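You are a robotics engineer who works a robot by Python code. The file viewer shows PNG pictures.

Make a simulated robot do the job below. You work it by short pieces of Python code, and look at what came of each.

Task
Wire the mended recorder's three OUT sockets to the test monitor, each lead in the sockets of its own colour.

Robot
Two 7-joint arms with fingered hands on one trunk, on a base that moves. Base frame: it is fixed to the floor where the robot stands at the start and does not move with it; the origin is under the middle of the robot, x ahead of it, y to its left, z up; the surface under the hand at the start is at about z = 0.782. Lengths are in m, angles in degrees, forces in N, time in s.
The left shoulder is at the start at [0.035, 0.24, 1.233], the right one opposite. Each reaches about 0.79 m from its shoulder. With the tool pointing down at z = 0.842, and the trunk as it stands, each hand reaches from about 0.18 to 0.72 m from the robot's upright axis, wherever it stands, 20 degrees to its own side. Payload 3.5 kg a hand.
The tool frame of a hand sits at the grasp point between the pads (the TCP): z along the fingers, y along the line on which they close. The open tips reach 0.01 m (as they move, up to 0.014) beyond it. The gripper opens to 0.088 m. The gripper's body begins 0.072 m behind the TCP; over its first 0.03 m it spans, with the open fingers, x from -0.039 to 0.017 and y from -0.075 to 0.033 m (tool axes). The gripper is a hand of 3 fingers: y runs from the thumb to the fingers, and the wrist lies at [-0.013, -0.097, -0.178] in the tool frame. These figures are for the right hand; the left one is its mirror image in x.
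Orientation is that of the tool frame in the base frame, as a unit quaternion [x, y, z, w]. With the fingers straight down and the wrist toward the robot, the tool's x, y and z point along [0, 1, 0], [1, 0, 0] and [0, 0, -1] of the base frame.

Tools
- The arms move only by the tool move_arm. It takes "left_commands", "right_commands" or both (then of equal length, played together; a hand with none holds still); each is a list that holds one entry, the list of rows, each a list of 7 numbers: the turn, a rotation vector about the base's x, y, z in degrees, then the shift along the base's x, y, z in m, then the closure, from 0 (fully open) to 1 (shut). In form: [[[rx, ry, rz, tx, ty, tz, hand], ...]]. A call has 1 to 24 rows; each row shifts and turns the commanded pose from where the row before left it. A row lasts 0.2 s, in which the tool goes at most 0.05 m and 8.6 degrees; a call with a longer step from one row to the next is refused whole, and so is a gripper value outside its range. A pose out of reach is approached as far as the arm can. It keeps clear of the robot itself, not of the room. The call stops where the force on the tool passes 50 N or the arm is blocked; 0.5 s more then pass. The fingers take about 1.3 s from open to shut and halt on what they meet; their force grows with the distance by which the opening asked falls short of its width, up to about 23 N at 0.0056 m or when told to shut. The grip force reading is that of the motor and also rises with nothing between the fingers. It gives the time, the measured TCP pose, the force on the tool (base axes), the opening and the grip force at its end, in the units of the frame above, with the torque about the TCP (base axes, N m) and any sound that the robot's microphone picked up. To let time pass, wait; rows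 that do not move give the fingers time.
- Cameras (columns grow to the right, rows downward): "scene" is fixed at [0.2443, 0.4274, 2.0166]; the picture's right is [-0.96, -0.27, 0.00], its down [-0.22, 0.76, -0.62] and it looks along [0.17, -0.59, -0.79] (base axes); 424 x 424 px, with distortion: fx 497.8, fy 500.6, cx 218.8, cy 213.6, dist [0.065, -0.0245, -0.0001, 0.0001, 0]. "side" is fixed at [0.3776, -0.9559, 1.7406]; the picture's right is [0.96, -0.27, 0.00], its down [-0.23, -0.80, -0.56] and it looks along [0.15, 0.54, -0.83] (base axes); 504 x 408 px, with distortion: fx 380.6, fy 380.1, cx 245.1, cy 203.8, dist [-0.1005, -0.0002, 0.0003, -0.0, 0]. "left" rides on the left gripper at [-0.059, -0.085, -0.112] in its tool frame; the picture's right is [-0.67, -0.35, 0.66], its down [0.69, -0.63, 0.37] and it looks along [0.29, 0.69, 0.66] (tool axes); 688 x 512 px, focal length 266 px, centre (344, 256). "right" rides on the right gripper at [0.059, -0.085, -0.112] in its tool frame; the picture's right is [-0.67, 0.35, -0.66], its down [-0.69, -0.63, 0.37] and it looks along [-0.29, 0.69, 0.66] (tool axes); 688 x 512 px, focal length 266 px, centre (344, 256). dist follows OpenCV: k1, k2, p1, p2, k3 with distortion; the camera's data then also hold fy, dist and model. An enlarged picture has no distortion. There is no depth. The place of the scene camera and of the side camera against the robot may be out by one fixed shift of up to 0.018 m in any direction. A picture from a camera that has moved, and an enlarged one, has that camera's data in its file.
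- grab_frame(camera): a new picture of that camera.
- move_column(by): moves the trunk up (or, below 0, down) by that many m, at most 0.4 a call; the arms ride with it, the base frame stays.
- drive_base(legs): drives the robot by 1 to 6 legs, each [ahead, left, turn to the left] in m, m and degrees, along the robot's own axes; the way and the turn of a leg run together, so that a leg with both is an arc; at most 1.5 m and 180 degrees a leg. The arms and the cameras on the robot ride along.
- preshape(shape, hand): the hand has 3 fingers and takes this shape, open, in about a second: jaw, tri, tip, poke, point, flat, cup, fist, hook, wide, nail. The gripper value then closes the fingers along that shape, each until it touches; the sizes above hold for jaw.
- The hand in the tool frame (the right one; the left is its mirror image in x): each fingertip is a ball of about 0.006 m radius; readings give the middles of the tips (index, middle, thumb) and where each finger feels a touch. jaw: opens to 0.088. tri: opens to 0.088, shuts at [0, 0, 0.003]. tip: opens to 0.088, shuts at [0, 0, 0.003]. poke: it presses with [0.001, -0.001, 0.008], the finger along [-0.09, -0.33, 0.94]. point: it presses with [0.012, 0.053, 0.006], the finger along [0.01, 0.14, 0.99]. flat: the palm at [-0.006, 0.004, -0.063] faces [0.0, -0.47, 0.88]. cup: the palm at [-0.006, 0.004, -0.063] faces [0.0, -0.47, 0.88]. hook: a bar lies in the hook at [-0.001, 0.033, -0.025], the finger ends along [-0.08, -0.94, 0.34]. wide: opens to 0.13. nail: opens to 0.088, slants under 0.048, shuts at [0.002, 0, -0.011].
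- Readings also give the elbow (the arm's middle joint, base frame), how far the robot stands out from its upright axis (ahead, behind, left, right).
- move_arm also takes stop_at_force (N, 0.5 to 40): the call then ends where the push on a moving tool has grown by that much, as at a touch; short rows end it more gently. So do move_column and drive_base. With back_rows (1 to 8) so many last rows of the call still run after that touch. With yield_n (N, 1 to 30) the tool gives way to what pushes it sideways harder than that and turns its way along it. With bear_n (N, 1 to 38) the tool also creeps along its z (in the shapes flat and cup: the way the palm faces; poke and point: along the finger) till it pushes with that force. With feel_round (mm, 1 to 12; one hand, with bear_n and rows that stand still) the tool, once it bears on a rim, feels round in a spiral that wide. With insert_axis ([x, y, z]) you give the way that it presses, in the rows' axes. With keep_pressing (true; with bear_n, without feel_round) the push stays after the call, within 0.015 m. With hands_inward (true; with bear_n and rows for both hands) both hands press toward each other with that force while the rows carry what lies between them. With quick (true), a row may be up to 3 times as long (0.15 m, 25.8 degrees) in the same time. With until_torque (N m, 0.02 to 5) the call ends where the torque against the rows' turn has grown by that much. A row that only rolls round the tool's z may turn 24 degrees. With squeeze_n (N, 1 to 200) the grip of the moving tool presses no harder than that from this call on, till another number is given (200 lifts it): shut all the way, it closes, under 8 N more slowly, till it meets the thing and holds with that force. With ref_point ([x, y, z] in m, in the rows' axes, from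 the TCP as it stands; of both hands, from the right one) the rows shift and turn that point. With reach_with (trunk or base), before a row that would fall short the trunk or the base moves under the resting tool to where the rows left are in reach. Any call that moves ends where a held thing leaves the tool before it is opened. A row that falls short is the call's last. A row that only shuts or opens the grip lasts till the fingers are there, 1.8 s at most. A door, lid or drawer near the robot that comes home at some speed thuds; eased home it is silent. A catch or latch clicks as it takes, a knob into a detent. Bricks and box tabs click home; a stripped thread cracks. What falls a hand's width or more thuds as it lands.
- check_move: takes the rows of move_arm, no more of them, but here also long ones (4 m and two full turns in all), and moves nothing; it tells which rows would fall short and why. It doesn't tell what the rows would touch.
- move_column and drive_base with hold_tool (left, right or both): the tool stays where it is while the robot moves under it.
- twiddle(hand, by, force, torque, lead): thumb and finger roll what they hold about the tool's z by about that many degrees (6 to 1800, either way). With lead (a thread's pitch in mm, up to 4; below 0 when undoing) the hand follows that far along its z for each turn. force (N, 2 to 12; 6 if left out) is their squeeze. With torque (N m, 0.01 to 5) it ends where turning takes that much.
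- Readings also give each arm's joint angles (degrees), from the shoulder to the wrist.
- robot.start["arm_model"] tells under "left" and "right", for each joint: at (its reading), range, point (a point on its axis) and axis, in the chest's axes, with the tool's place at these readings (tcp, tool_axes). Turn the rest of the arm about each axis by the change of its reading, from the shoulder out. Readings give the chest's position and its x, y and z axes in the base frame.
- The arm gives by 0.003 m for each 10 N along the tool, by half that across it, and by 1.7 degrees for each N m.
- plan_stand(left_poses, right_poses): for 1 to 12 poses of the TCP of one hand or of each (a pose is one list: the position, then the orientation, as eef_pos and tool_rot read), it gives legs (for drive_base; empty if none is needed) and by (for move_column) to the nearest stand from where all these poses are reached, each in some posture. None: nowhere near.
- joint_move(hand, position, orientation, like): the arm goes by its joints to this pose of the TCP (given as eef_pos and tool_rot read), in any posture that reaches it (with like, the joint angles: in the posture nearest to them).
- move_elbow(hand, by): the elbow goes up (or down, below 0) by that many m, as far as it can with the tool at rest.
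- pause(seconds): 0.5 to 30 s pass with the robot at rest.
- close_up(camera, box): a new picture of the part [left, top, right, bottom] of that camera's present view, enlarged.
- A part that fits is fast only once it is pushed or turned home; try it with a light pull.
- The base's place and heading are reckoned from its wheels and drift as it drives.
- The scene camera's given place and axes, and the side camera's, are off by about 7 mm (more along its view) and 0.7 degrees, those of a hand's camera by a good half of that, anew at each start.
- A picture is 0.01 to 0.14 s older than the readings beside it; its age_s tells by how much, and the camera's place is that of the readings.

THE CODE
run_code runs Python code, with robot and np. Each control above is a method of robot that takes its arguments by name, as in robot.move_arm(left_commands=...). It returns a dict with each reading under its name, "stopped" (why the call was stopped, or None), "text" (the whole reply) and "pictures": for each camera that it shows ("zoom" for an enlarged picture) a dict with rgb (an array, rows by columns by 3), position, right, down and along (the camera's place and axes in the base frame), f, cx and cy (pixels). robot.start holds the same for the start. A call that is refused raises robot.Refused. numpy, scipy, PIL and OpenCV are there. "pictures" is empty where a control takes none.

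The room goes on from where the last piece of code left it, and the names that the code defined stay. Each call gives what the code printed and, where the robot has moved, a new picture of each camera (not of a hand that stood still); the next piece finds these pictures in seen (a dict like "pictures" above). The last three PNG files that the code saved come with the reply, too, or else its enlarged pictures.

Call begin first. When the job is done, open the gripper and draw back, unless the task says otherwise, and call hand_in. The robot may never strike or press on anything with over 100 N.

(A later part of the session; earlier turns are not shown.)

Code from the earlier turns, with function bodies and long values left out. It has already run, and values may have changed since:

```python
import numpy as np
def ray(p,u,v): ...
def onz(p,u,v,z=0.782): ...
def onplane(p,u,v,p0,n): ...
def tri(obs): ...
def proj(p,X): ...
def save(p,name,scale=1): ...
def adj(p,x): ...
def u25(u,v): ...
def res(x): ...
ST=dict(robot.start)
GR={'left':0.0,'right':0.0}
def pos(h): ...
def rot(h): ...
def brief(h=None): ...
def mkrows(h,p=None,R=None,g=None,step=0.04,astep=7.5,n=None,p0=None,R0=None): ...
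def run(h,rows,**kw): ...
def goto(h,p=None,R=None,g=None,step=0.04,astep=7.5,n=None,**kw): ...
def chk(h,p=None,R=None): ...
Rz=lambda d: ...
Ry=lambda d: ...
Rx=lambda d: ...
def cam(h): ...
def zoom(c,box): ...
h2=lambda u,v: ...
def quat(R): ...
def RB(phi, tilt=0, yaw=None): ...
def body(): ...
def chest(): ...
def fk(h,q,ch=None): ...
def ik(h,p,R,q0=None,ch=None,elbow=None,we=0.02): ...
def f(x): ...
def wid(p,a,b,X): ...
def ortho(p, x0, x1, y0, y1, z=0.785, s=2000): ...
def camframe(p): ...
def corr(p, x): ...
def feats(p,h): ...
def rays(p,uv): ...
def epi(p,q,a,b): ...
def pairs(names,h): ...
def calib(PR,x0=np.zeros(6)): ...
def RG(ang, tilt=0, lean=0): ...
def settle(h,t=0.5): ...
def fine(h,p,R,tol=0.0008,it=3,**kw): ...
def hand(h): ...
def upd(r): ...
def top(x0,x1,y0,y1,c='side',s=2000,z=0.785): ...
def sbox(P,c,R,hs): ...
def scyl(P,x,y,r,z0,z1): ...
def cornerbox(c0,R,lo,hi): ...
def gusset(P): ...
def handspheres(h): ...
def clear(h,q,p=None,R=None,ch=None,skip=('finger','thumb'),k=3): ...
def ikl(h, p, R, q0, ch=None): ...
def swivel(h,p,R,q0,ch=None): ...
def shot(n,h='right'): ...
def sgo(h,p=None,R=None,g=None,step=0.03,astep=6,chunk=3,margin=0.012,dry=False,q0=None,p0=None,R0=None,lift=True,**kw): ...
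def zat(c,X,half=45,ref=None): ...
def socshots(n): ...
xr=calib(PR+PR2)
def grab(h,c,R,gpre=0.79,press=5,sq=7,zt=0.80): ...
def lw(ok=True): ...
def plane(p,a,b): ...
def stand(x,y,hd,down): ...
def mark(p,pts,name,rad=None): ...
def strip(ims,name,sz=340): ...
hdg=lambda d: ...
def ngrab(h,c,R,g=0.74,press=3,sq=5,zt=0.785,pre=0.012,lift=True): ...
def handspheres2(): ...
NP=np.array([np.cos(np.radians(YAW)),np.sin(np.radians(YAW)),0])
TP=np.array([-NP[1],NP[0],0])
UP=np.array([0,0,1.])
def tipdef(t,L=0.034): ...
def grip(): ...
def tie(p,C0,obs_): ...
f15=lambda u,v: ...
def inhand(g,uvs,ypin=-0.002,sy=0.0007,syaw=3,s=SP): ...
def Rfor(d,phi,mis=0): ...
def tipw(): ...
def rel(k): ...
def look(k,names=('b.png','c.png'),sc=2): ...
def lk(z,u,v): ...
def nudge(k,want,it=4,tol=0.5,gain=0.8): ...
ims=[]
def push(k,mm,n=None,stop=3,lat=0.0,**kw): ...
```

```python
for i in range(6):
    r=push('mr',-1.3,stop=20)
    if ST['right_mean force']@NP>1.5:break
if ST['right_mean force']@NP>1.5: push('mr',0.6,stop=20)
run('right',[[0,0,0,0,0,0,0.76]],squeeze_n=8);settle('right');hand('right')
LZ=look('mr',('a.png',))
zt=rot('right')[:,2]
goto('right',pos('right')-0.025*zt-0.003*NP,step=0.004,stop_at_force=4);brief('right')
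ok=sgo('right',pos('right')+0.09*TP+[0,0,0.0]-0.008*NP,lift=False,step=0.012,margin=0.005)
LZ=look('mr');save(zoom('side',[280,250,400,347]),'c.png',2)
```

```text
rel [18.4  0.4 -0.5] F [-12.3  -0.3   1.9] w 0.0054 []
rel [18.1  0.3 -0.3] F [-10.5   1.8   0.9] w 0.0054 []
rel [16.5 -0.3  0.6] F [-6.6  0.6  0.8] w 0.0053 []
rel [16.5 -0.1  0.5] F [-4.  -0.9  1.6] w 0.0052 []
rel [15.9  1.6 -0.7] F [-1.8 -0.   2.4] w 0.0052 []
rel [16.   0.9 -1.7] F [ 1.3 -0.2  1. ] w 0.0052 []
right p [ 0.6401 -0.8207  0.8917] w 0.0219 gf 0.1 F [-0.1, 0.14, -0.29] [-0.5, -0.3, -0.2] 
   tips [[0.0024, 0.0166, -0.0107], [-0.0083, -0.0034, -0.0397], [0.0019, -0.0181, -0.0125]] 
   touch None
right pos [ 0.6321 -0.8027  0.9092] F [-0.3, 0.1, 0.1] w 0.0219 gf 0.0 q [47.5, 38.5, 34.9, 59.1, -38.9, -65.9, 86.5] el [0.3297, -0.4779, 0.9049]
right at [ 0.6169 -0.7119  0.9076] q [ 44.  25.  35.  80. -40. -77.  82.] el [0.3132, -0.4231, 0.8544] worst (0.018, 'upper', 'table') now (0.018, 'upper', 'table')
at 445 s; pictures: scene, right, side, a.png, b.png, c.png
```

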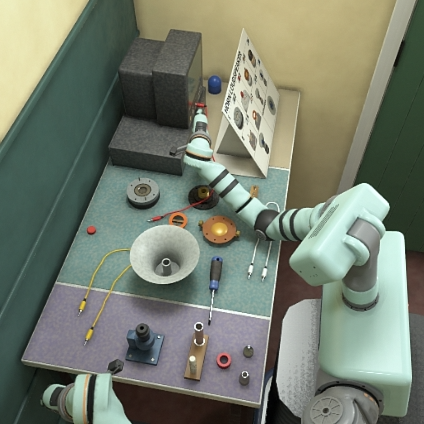

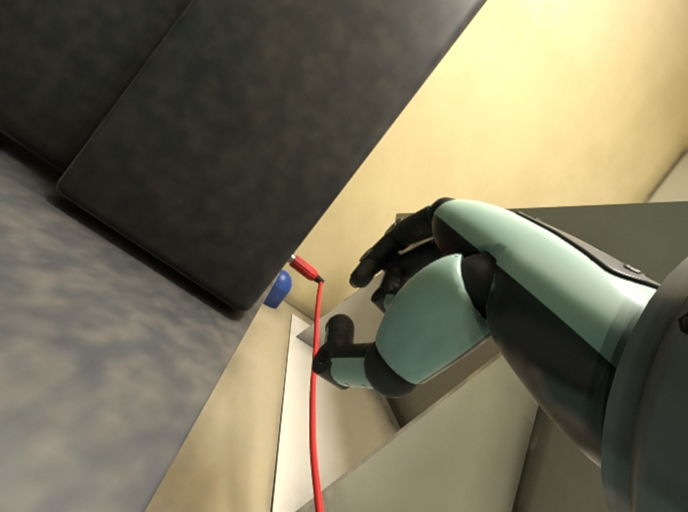

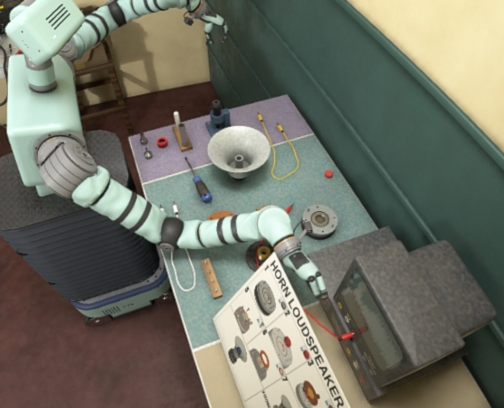

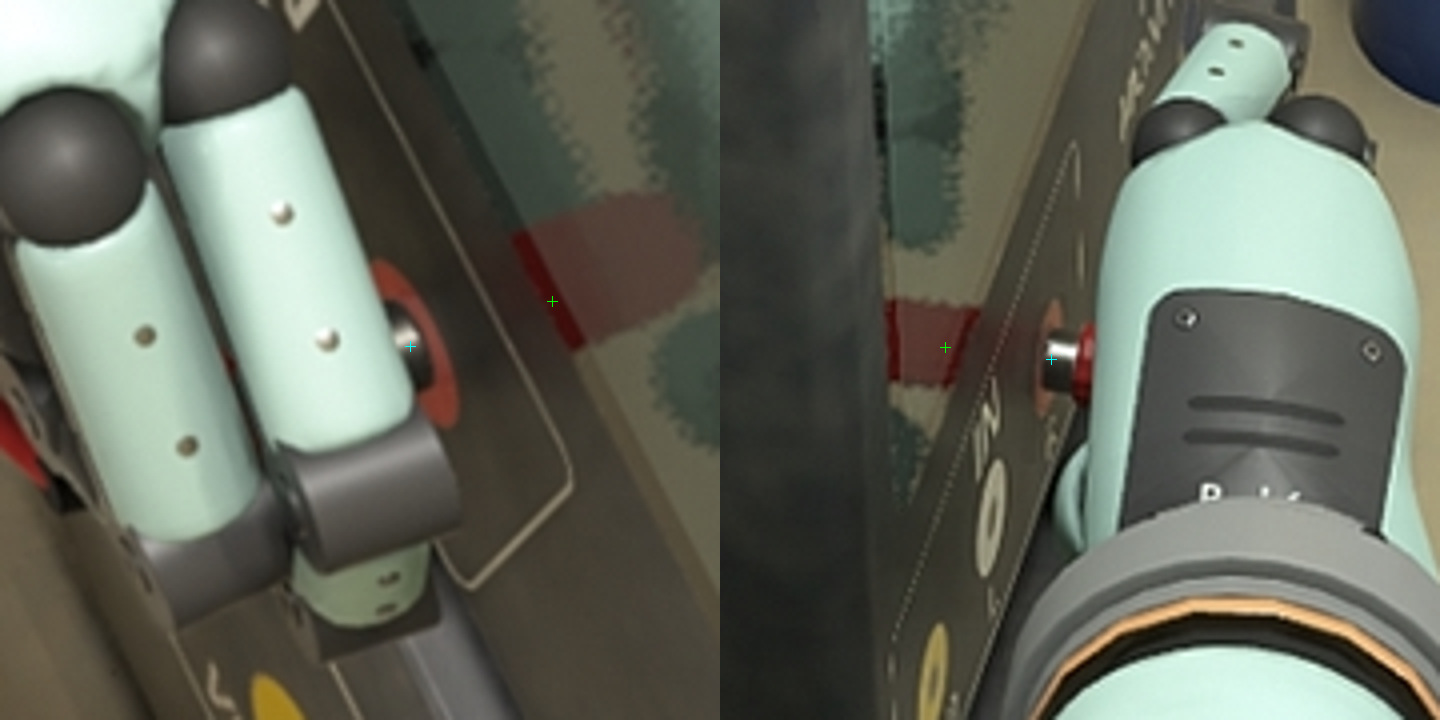

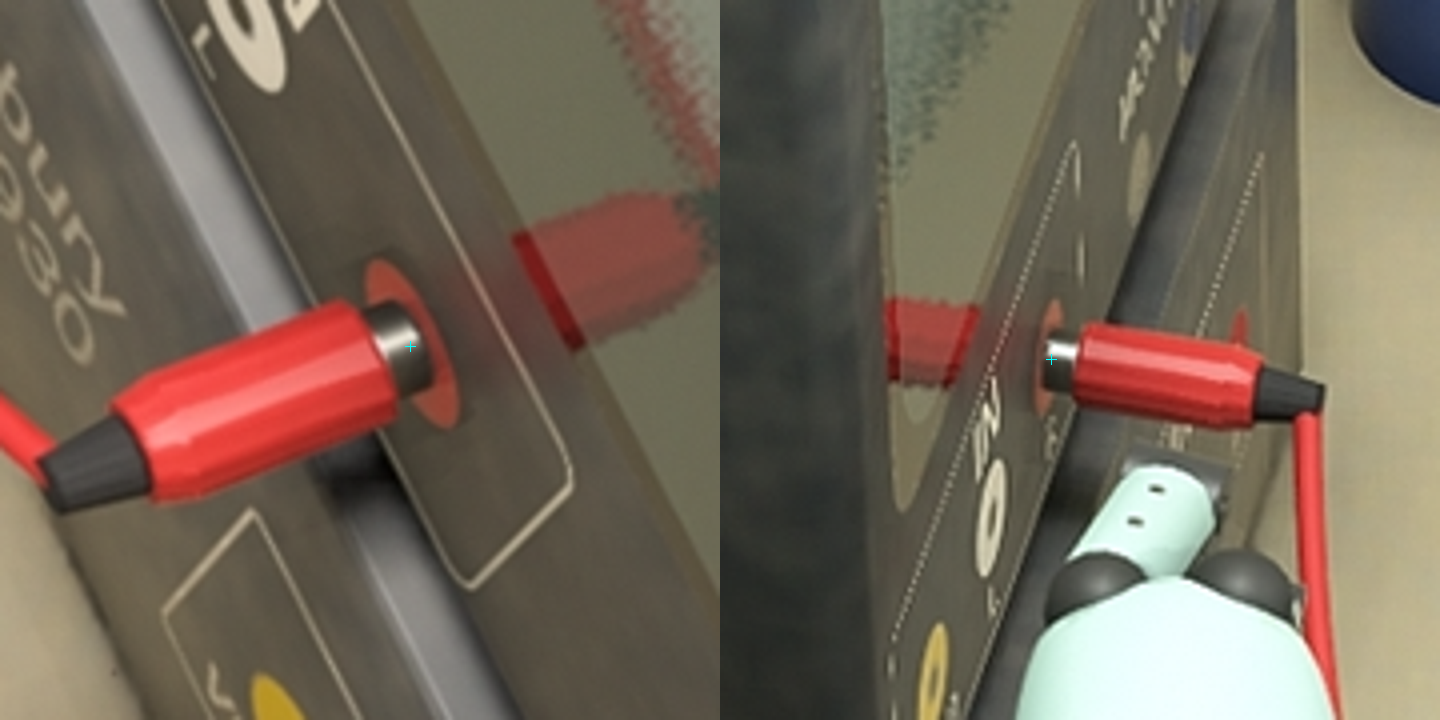

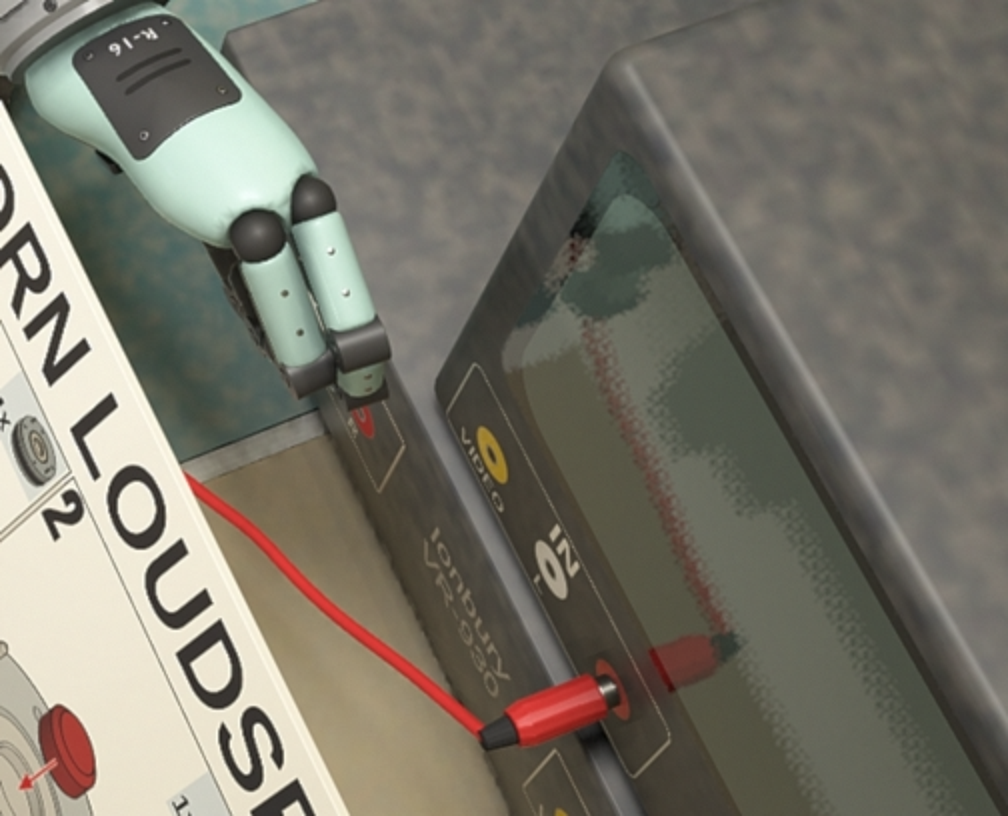

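```python
upd(robot.move_elbow(hand='right',by=0.05));brief('right')
ok=sgo('right',[0.615,-0.63,0.92],RB(28,7)) and sgo('right',[0.66,-0.50,0.91],RB(8,3,yaw=10))
ok=ok and sgo('right',[0.69,-0.42,0.88],RG(10))
shot('t');zB=corr(zat('right',[0.675,-0.37,0.7865],110),xr);save(zB,'c.png')
save(zoom('scene',[110,170,230,270]),'a.png',2)
```

```text
right pos [ 0.6178 -0.7128  0.9075] F [-0.6, 0.1, 0.2] w 0.0219 gf 0.1 q [35.4, 49.4, 4.2, 79.5, -1.9, -103.5, 112.2] el [0.2767, -0.5257, 0.9029]
right at [ 0.6155 -0.631   0.9208] q [  44.   37.   14.   89.    8. -124.  105.] el [0.3227, -0.4703, 0.8846] worst (0.037, 'upper', 'strip') now (0.037, 'upper', 'strip')
right at [ 0.66   -0.5006  0.9155] q [  62.   20.   21.   80.   11. -138.  105.] el [0.3826, -0.3639, 0.9107] worst (0.038, 'upper', 'dia') now (0.05, 'upper', 'dia')
right at [ 0.6876 -0.4195  0.8764] q [  69.   14.   22.   67.   10. -138.  114.] el [0.3968, -0.3199, 0.9297] worst (0.032, 'fore', 'horn') now (0.032, 'fore', 'horn')
at 453 s; pictures: scene, right, side, c.png, a.png
```

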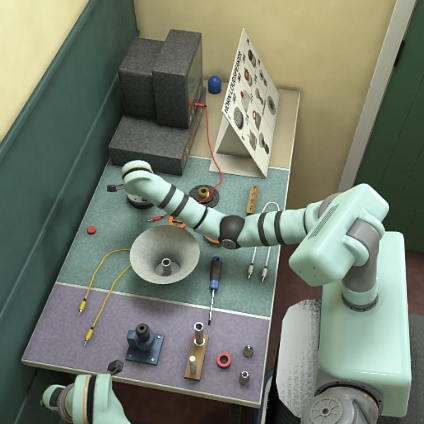

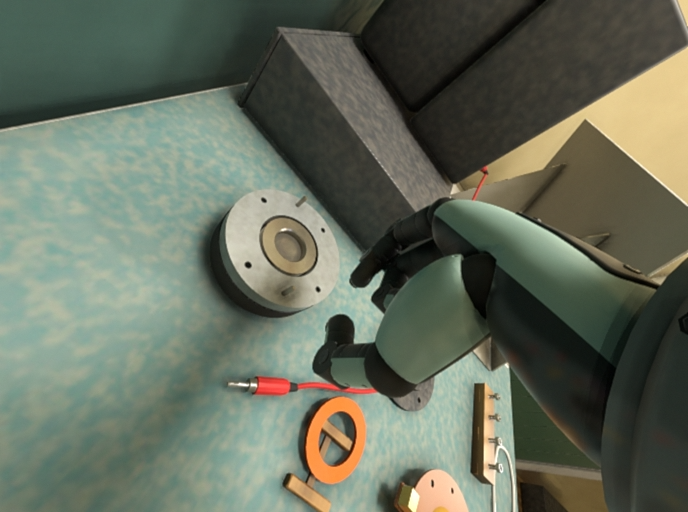

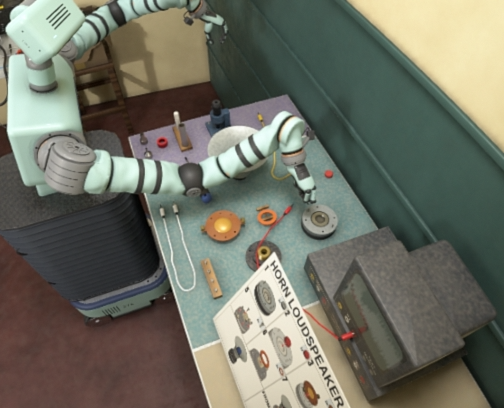

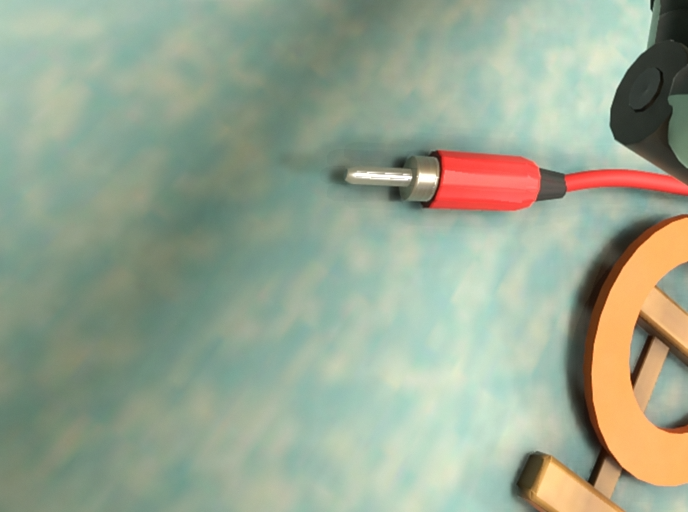

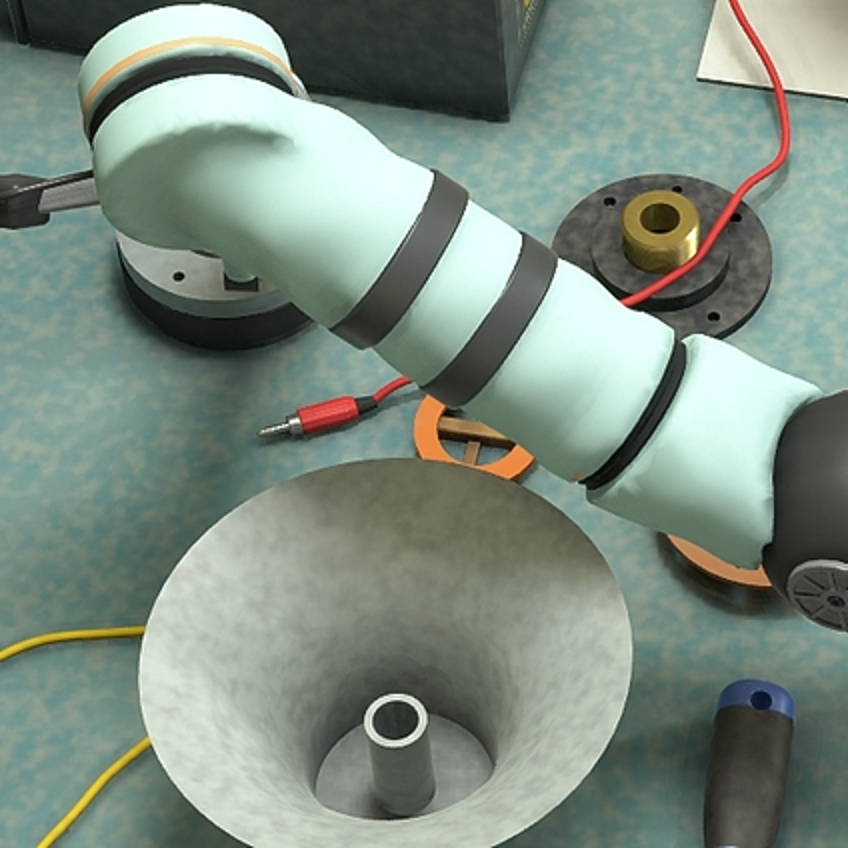

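```python
T1,B1=onz(zB,346,177,.7865),onz(zB,565,185,.7865);u=(T1-B1)/np.linalg.norm(T1-B1);print(T1,B1,np.linalg.norm(T1-B1),hdg(u))
c=T1-0.034*u
for dn in(0.08,0.15):
  ch=stand(0.0105,-0.1015,5.4,dn)
  for cc,hd_,t in[(c,hdg(u),0),(c,0,0),(c,-15,0),(T1-0.008*u,-5,0),(B1+[0.0185,-0.005,0],-12,4)]:
    R=RG(hd_,tilt=t);best=[]
    for a,q,e,el,cl in swivel('right',[cc[0],cc[1],0.777],R,ST['right_joint angles'],ch)[0:4:3]: best.append((a,round(float(e),4),cl[:2]))
    print(dn,cc.round(3),round(hd_),t,best)
```

```text
[ 0.6862 -0.38    0.7865] [ 0.6436 -0.4116  0.7865] 0.05306487338000353 36.587227523377464
0.08 [ 0.659 -0.4    0.786] 37 0 [(0, 0.0, [(0.005, 'wrist', 'horn'), (0.027, 'palm', 'mag')]), (60, 0.0, [(0.005, 'wrist', 'horn'), (0.027, 'palm', 'mag')])]
0.08 [ 0.659 -0.4    0.786] 0 0 [(0, 0.0001, [(0.007, 'wrist', 'horn'), (0.034, 'palm', 'mag')]), (60, 0.0, [(0.007, 'wrist', 'horn'), (0.034, 'palm', 'mag')])]
0.08 [ 0.659 -0.4    0.786] -15 0 [(0, 0.0088, [(0.015, 'wrist', 'horn'), (0.036, 'palm', 'mag')]), (60, 0.0088, [(0.015, 'wrist', 'horn'), (0.036, 'palm', 'mag')])]
0.08 [ 0.68  -0.385  0.786] -5 0 [(0, 0.0113, [(0.01, 'wrist', 'horn'), (0.031, 'palm', 'mag')]), (60, 0.0113, [(0.01, 'wrist', 'horn'), (0.031, 'palm', 'mag')])]
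0.08 [ 0.662 -0.417  0.786] -12 4 [(0, 0.0022, [(0.015, 'wrist', 'horn'), (0.03, 'palm', 'mag')]), (60, 0.0022, [(0.015, 'wrist', 'horn'), (0.03, 'palm', 'mag')])]
0.15 [ 0.659 -0.4    0.786] 37 0 [(0, 0.0, [(-0.007, 'fore', 'horn'), (0.01, 'upper', 'table')]), (60, 0.0, [(0.005, 'wrist', 'horn'), (0.027, 'palm', 'mag')])]
0.15 [ 0.659 -0.4    0.786] 0 0 [(0, 0.0, [(-0.02, 'fore', 'horn'), (0.034, 'palm', 'mag')]), (60, 0.0, [(0.007, 'wrist', 'horn'), (0.034, 'palm', 'mag')])]
0.15 [ 0.659 -0.4    0.786] -15 0 [(0, 0.0, [(-0.01, 'fore', 'horn'), (0.036, 'palm', 'mag')]), (60, 0.0012, [(0.001, 'fore', 'horn'), (0.036, 'palm', 'mag')])]
0.15 [ 0.68  -0.385  0.786] -5 0 [(0, 0.0, [(-0.006, 'fore', 'horn'), (0.031, 'palm', 'mag')]), (60, 0.0, [(0.013, 'fore', 'horn'), (0.031, 'palm', 'mag')])]
0.15 [ 0.662 -0.417  0.786] -12 4 [(0, 0.0, [(-0.014, 'fore', 'horn'), (0.03, 'palm', 'mag')]), (60, 0.0011, [(0.005, 'fore', 'horn'), (0.03, 'palm', 'mag')])]
at 453 s; pictures: none, as the robot has not moved
```

```python
upd(robot.move_column(by=0.06,hold_tool='both'));body()
upd(robot.preshape(shape='tip',hand='right'));GR['right']=0
run('right',[[0,0,0,0,0,0,0.72]])
Rt=RG(27,lean=-8,tilt=3);c=T1-0.033*u
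upd(robot.move_elbow(hand='right',by=0.04));brief('right')
q=sgo('right',[c[0],c[1],0.792],Rt,dry=True);print(clear('right',q,k=4))
```

```text
base [0.0105, -0.1014, 5.4] chest [0.0342, -0.0972, 1.1413] tilt 8.8 travel [-0.22, 0.234] out [0.712, 0.245, 0.52, 0.433]
right pos [ 0.6904 -0.421   0.8746] F [0.4, -0.3, -0.2] w 0.0224 gf 0.0 q [66.1, 34.7, -29.2, 50.6, 58.7, -127.2, 139.6] el [0.3805, -0.4074, 1.0415]
dry [ 0.66  -0.4    0.792] q [  52.   39.  -32.   66.   58. -107.  124.] ik 0.0 el [ 0.34 -0.45  0.99] worst (0.03, 'palm', 'mag')
[(0.03, 'palm', 'mag'), (0.034, 'flange', 'horn'), (0.069, 'palm', 'table'), (0.098, 'palm', 'plate')]
at 459 s; pictures: scene, side
```

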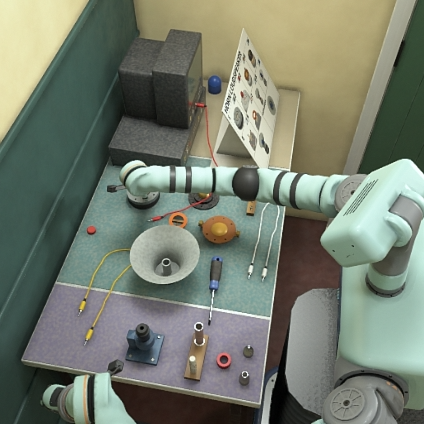

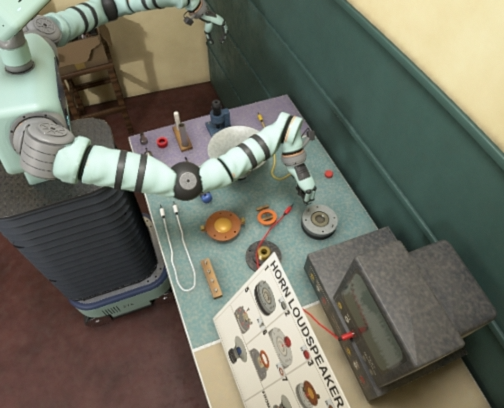

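```python
Rt=RG(17,lean=-5,tilt=5);c=T1-0.035*u
ok=sgo('right',[c[0],c[1],0.83],Rt,step=0.012,astep=3) and sgo('right',[c[0],c[1],0.80],Rt,step=0.005,stop_at_force=3)
ims=[grip()];print(clear('right',ST['right_joint angles'],k=3))
if ok:
    run('right',[[0,0,0,0,0,-0.0015,0.72]]*10,stop_at_force=2);hand('right');ims.append(grip())
    if pos('right')[2]<0.794:
        run('right',[[0,0,0,0,0,0,1.0]],squeeze_n=4);settle('right');hand('right');ims.append(grip())
strip(ims,'a.png');save(zoom('side',[225,160,335,250]),'b.png',2)
```

```text
right at [ 0.6556 -0.4001  0.8321] q [  52.   38.  -26.   71.   61. -123.  139.] el [0.3381, -0.4468, 0.9898] worst (0.042, 'flange', 'horn') now (0.042, 'palm', 'horn')
right at [ 0.6588 -0.4018  0.8   ] q [  52.   38.  -30.   66.   57. -116.  138.] el [0.3394, -0.4424, 0.9877] worst (0.026, 'flange', 'horn') now (0.027, 'flange', 'horn')
[(0.025, 'flange', 'horn'), (0.045, 'palm', 'mag'), (0.079, 'palm', 'table')]
stopped: stopped in row 6 (right hand): the force on the tool changed by as much as was asked; the commanded pose now lies on the row's line, as far along as the tool got
right p [ 0.6597 -0.4014  0.7939] w 0.0218 gf 0.0 F None [0.8, -0.7, 1.2] 
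   tips [[-0.0003, 0.0177, 0.0039], [-0.0086, -0.0026, -0.0397], [0.0, -0.0192, 0.0034]] 
   touch None
right p [ 0.6595 -0.4014  0.7941] w 0.0049 gf 4.0 F [-0.36, 0.35, 0.69] [-0.4, -0.5, 1.8] 
   tips [[0.0004, 0.0076, 0.0042], [-0.0077, -0.0034, -0.0461], [0.0003, -0.011, 0.0034]] 
   touch [[-0.0002, 0.0046, 0.0048], None, [0.0003, -0.0072, 0.0047]]
at 467 s; pictures: scene, right, side, a.png, b.png
```

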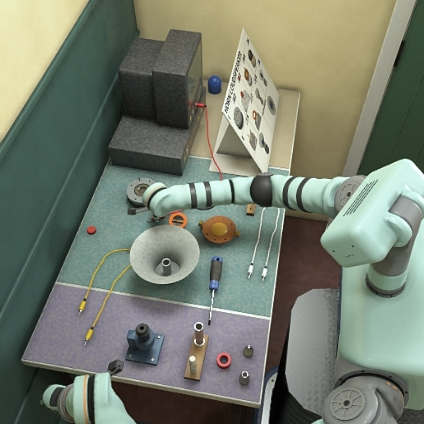

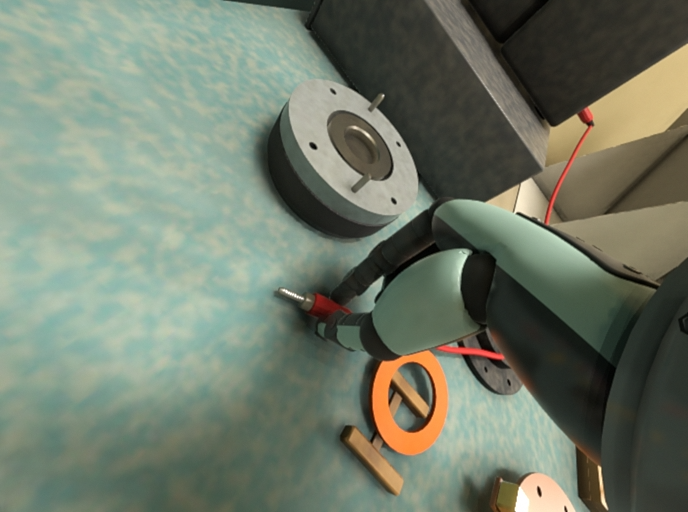

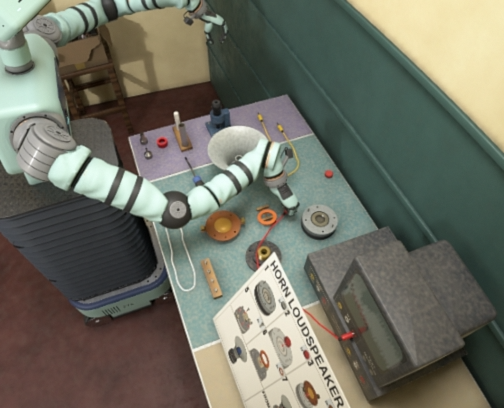

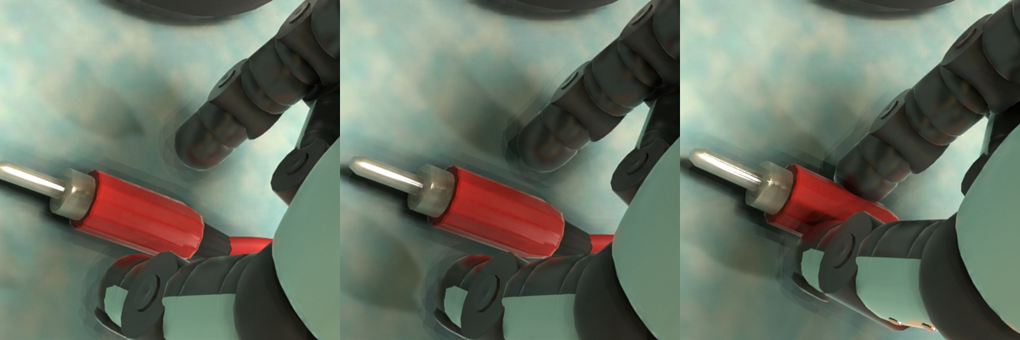

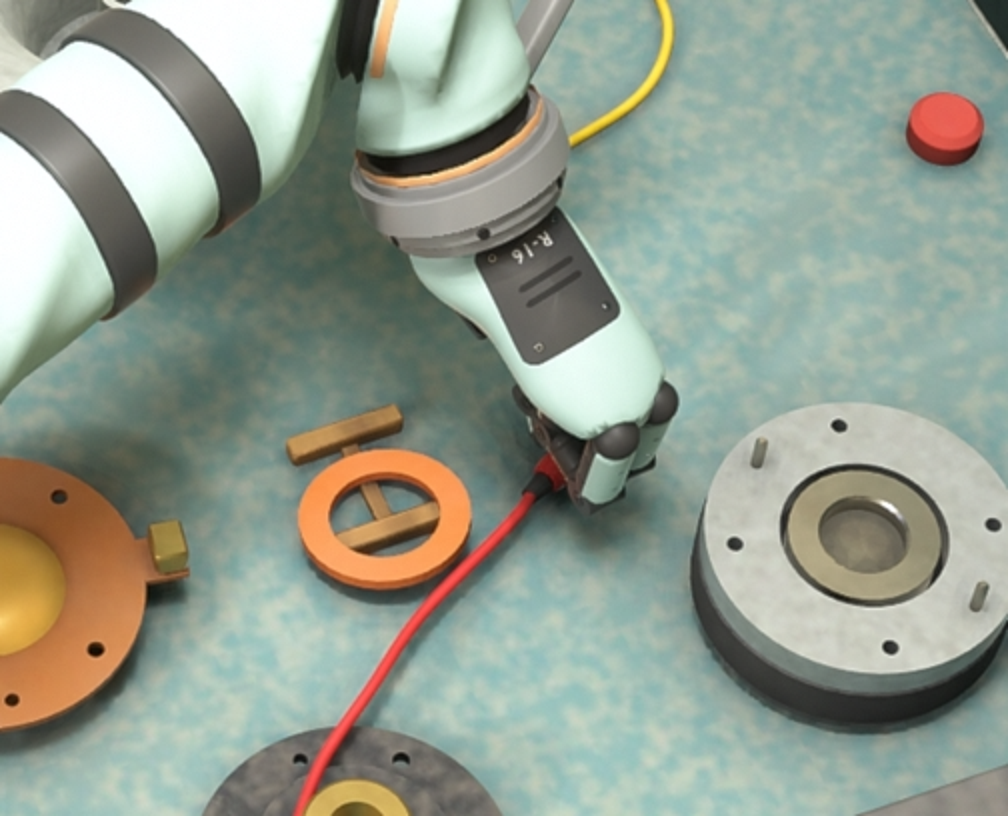

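```python
z=pos('right')[2]+0.001
goto('right',[0.654,-0.425,z],RG(14,lean=-5,tilt=5),step=0.004);hand('right')
goto('right',[0.642,-0.458,z],RG(8,lean=-5,tilt=5),step=0.004);hand('right')
save(zoom('side',[225,180,335,270]),'a.png',1.5)
run('right',[[0,0,0,0,0,0,0.72]]);settle('right')
run('right',[[0,0,0,0,0,0.01,0.72]]*6)
upd(robot.preshape(shape='nail',hand='right')) if False else None
shot('t');zB=corr(zat('right',[0.645,-0.455,0.7865],80),xr);save(zB,'c.png')
save(zoom('side',[225,180,335,270]),'b.png',1.5)
```

```text
right p [ 0.6538 -0.4246  0.7945] w 0.0069 gf 4.1 F None [0.7, 1.1, 1.2] 
   tips [[0.0008, 0.0068, 0.0032], [-0.0076, -0.0035, -0.0454], [0.0004, -0.0112, 0.0023]] 
   touch [[0.0002, 0.0033, 0.0042], None, [0.0006, -0.0072, 0.0053]]
right p [ 0.6425 -0.4583  0.7965] w 0.007 gf 3.6 F None [0.1, 0.0, 0.5] 
   tips [[0.0008, 0.0068, 0.0032], [-0.0076, -0.0035, -0.0454], [0.0004, -0.0102, 0.0016]] 
   touch [[-0.0001, 0.0032, 0.0037], None, [-0.0001, -0.0061, 0.0041]]
at 476 s; pictures: scene, right, side, a.png, c.png, b.png
```

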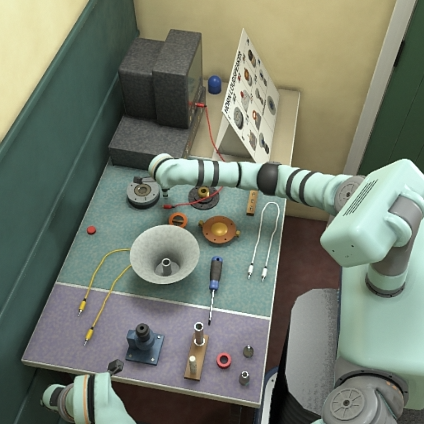

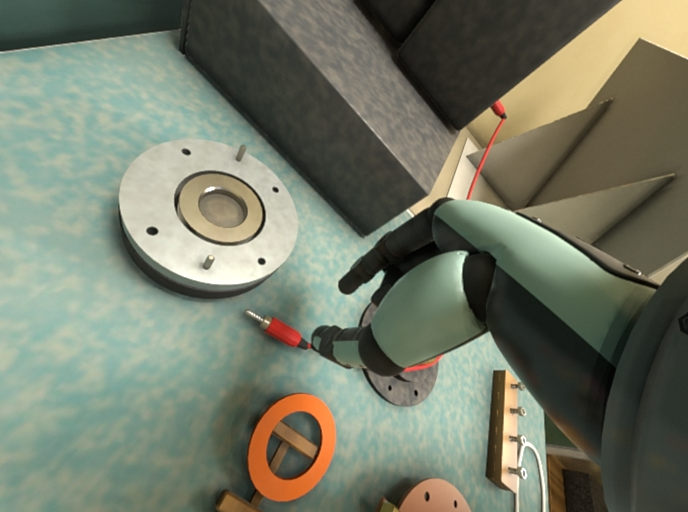

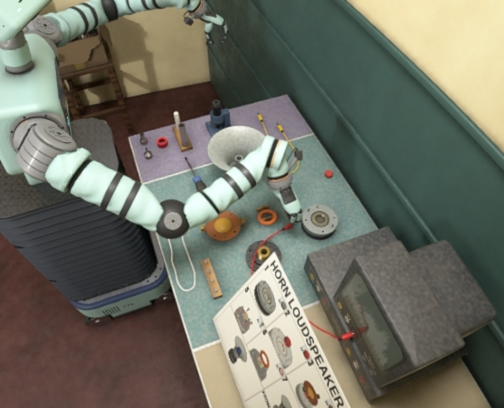

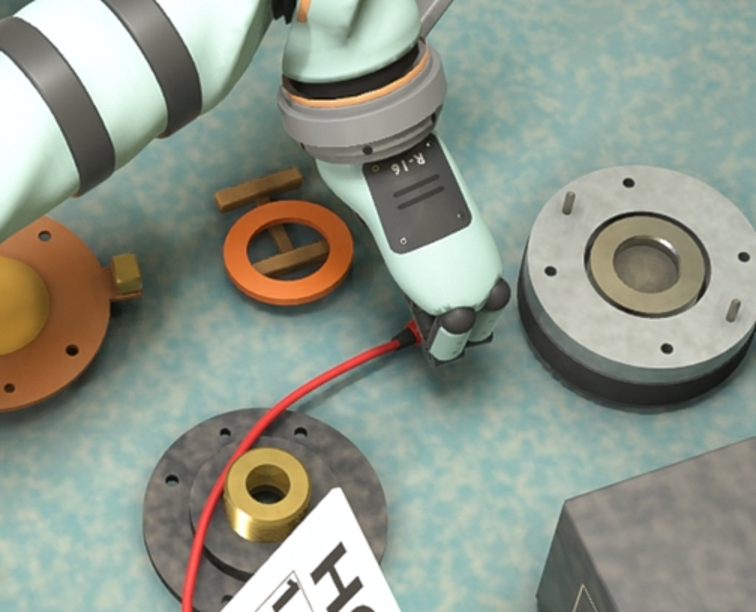

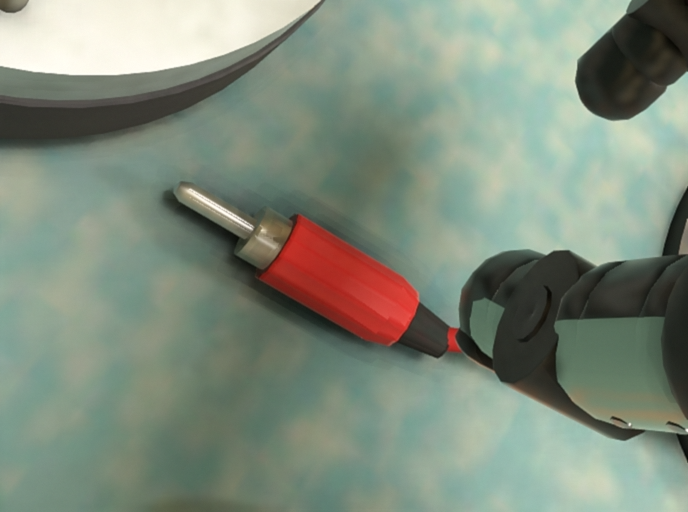

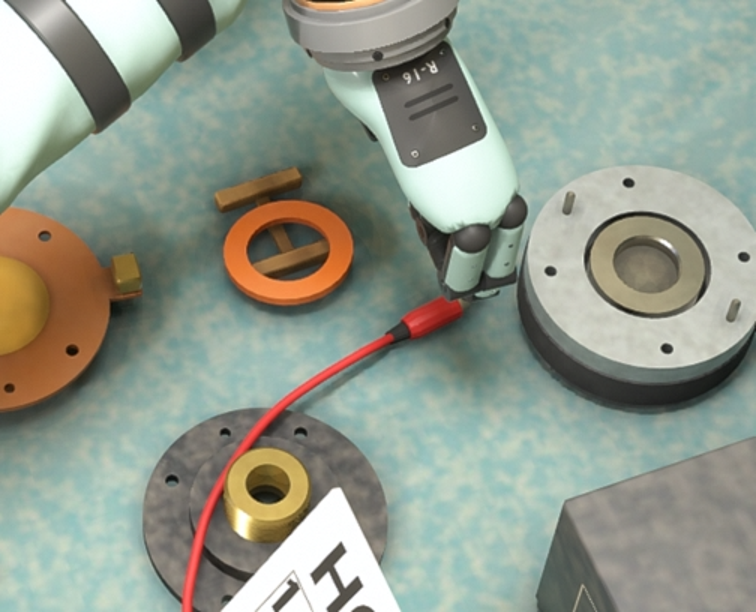

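```python
T1,B1=onz(zB,176,187,.7865),onz(zB,444,340,.7865);u=(T1-B1)/np.linalg.norm(T1-B1);print(T1,B1,np.linalg.norm(T1-B1),hdg(u))
run('right',[[0,0,0,0,0,0.01,0.72]]*2)
upd(robot.preshape(shape='nail',hand='right'));GR['right']=0
run('right',[[0,0,0,0,0,0,0.74]])
c=T1-0.034*u;Rg=RG(hdg(u),tilt=4)
q=sgo('right',[c[0],c[1],0.777],Rg,dry=True);print(clear('right',q,k=4))
if sgo('right',[c[0]-0.002,c[1],0.83],Rg): ngrab('right',c,Rg,pre=0.015)
```

```text
[ 0.6733 -0.4441  0.7865] [ 0.6229 -0.4569  0.7865] 0.051922558267741704 14.245929427870804
dry [ 0.64  -0.453  0.777] q [  48.   41.  -32.   67.   53. -112.  138.] ik 0.0 el [ 0.323 -0.462  0.978] worst (0.025, 'wrist', 'horn')
[(0.025, 'wrist', 'horn'), (0.035, 'palm', 'mag'), (0.055, 'palm', 'plate'), (0.056, 'palm', 'table')]
right at [ 0.6385 -0.4524  0.8309] q [  48.   43.  -26.   75.   60. -126.  142.] el [0.3236, -0.4753, 0.9877] worst (0.065, 'flange', 'horn') now (0.065, 'flange', 'horn')
right at [ 0.6415 -0.4525  0.8009] q [  48.   42.  -29.   71.   55. -118.  140.] el [0.3193, -0.4713, 0.981] worst (0.042, 'wrist', 'horn') now (0.042, 'wrist', 'horn')
fine err [ 0.473  -0.0305  1.6   ]
stopped: stopped in row 7 (right hand): the force on the tool changed by as much as was asked; the commanded pose now lies on the row's line, as far along as the tool got
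right p [ 0.6393 -0.4543  0.7774] w 0.0231 gf 0.1 F [-0.35, 0.13, 2.48] [-1.4, -1.0, 2.3] 
   tips [[0.0024, 0.0177, -0.0114], [-0.0069, -0.0036, -0.039], [0.0024, -0.018, -0.0126]] 
   touch [[0.0048, 0.0136, -0.0056], None, [-0.0019, -0.0141, -0.0047]]
right p [ 0.6395 -0.4542  0.7777] w 0.0089 gf 4.9 F [0.15, -0.88, 2.56] [1.2, -1.9, 1.8] 
   tips [[0.0036, 0.0095, -0.0107], [-0.0069, -0.0036, -0.039], [0.0017, -0.0115, -0.0116]] 
   touch [[0.0038, 0.0053, -0.0068], None, [0.001, -0.0071, -0.0092]]
right p [ 0.6384 -0.4553  0.7853] w 0.0062 gf 7.8 F [0.07, 0.23, 0.14] [1.2, -0.3, -1.3] 
   tips [[0.003, 0.007, -0.011], [-0.0064, -0.0019, -0.0489], [0.0021, -0.0106, -0.0121]] 
   touch [[0.0031, 0.0042, -0.0108], None, [0.0024, -0.0074, -0.0117]]
at 492 s; pictures: scene, right, side, a.png
```

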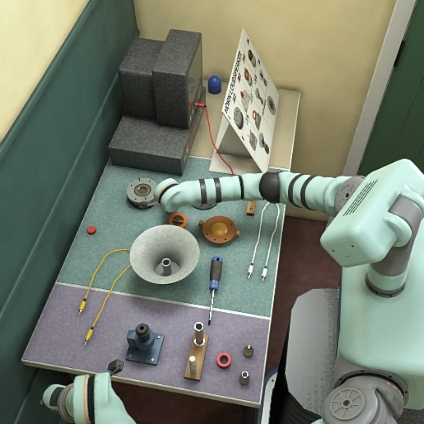

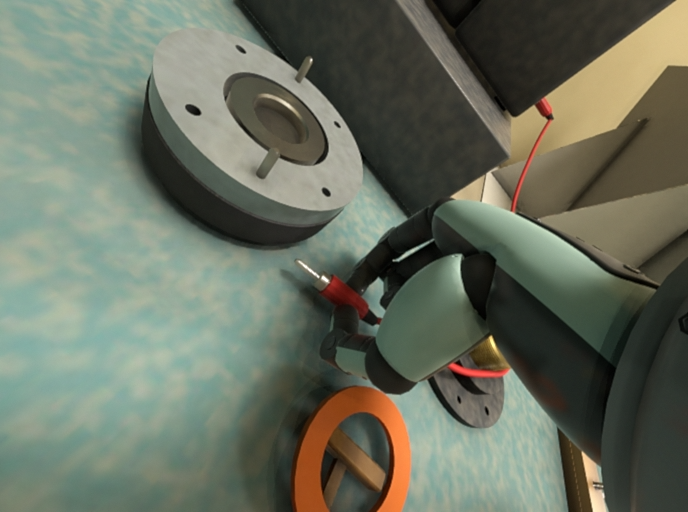

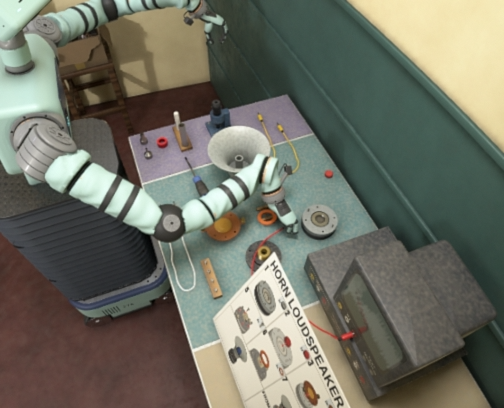

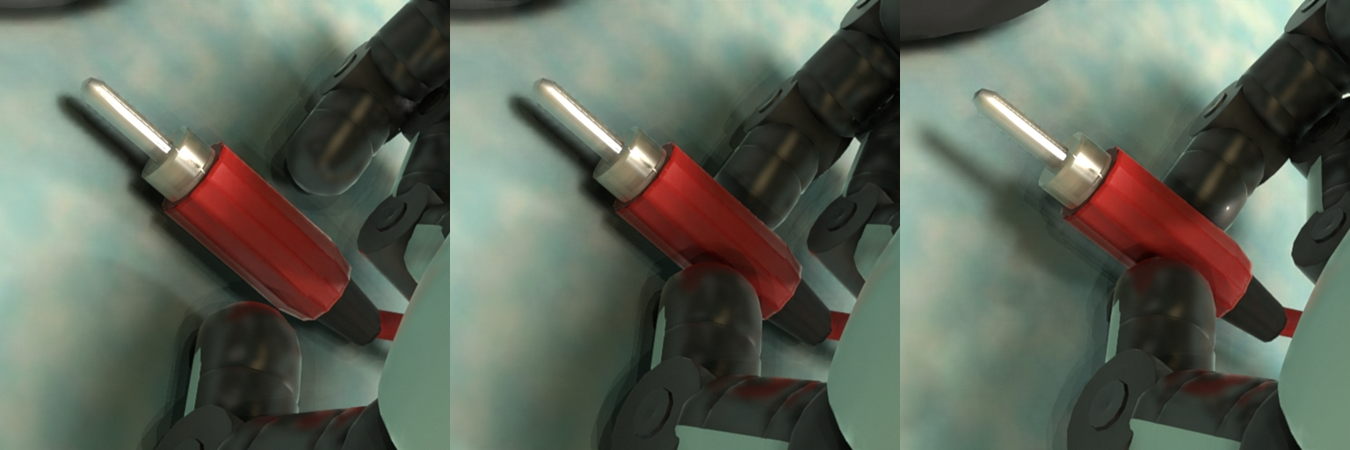

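```python
run('right',[[0,0,0,0,0,0,1.0]]*3,squeeze_n=11)
ims=[grip()]
ok=lw(sgo('right',[0.63,-0.47,0.87],RB(5,4,yaw=10),step=0.012,astep=4));ims.append(grip())
ok=ok and lw(sgo('right',[0.62,-0.53,0.96],RB(15,4,yaw=6),step=0.012,astep=4));ims.append(grip())
strip(ims,'a.png');save(zoom('side',[200,180,380,326]),'b.png',2);save(zoom('scene',[130,100,270,240]),'c.png',2)
```

```text
right at [ 0.6317 -0.4703  0.8701] q [  48.   42.  -21.   79.   61. -139.  148.] el [0.3254, -0.4727, 0.9888] worst (0.038, 'wrist', 'horn') now (0.09, 'flange', 'horn')
right at [ 0.6196 -0.5286  0.96  ] q [  49.   43.  -10.   83.   58. -157.  149.] el [0.3271, -0.4787, 0.9959] worst (0.097, 'flange', 'horn') now (0.121, 'palm', 'board')
at 499 s; pictures: scene, right, side, a.png, b.png, c.png
```

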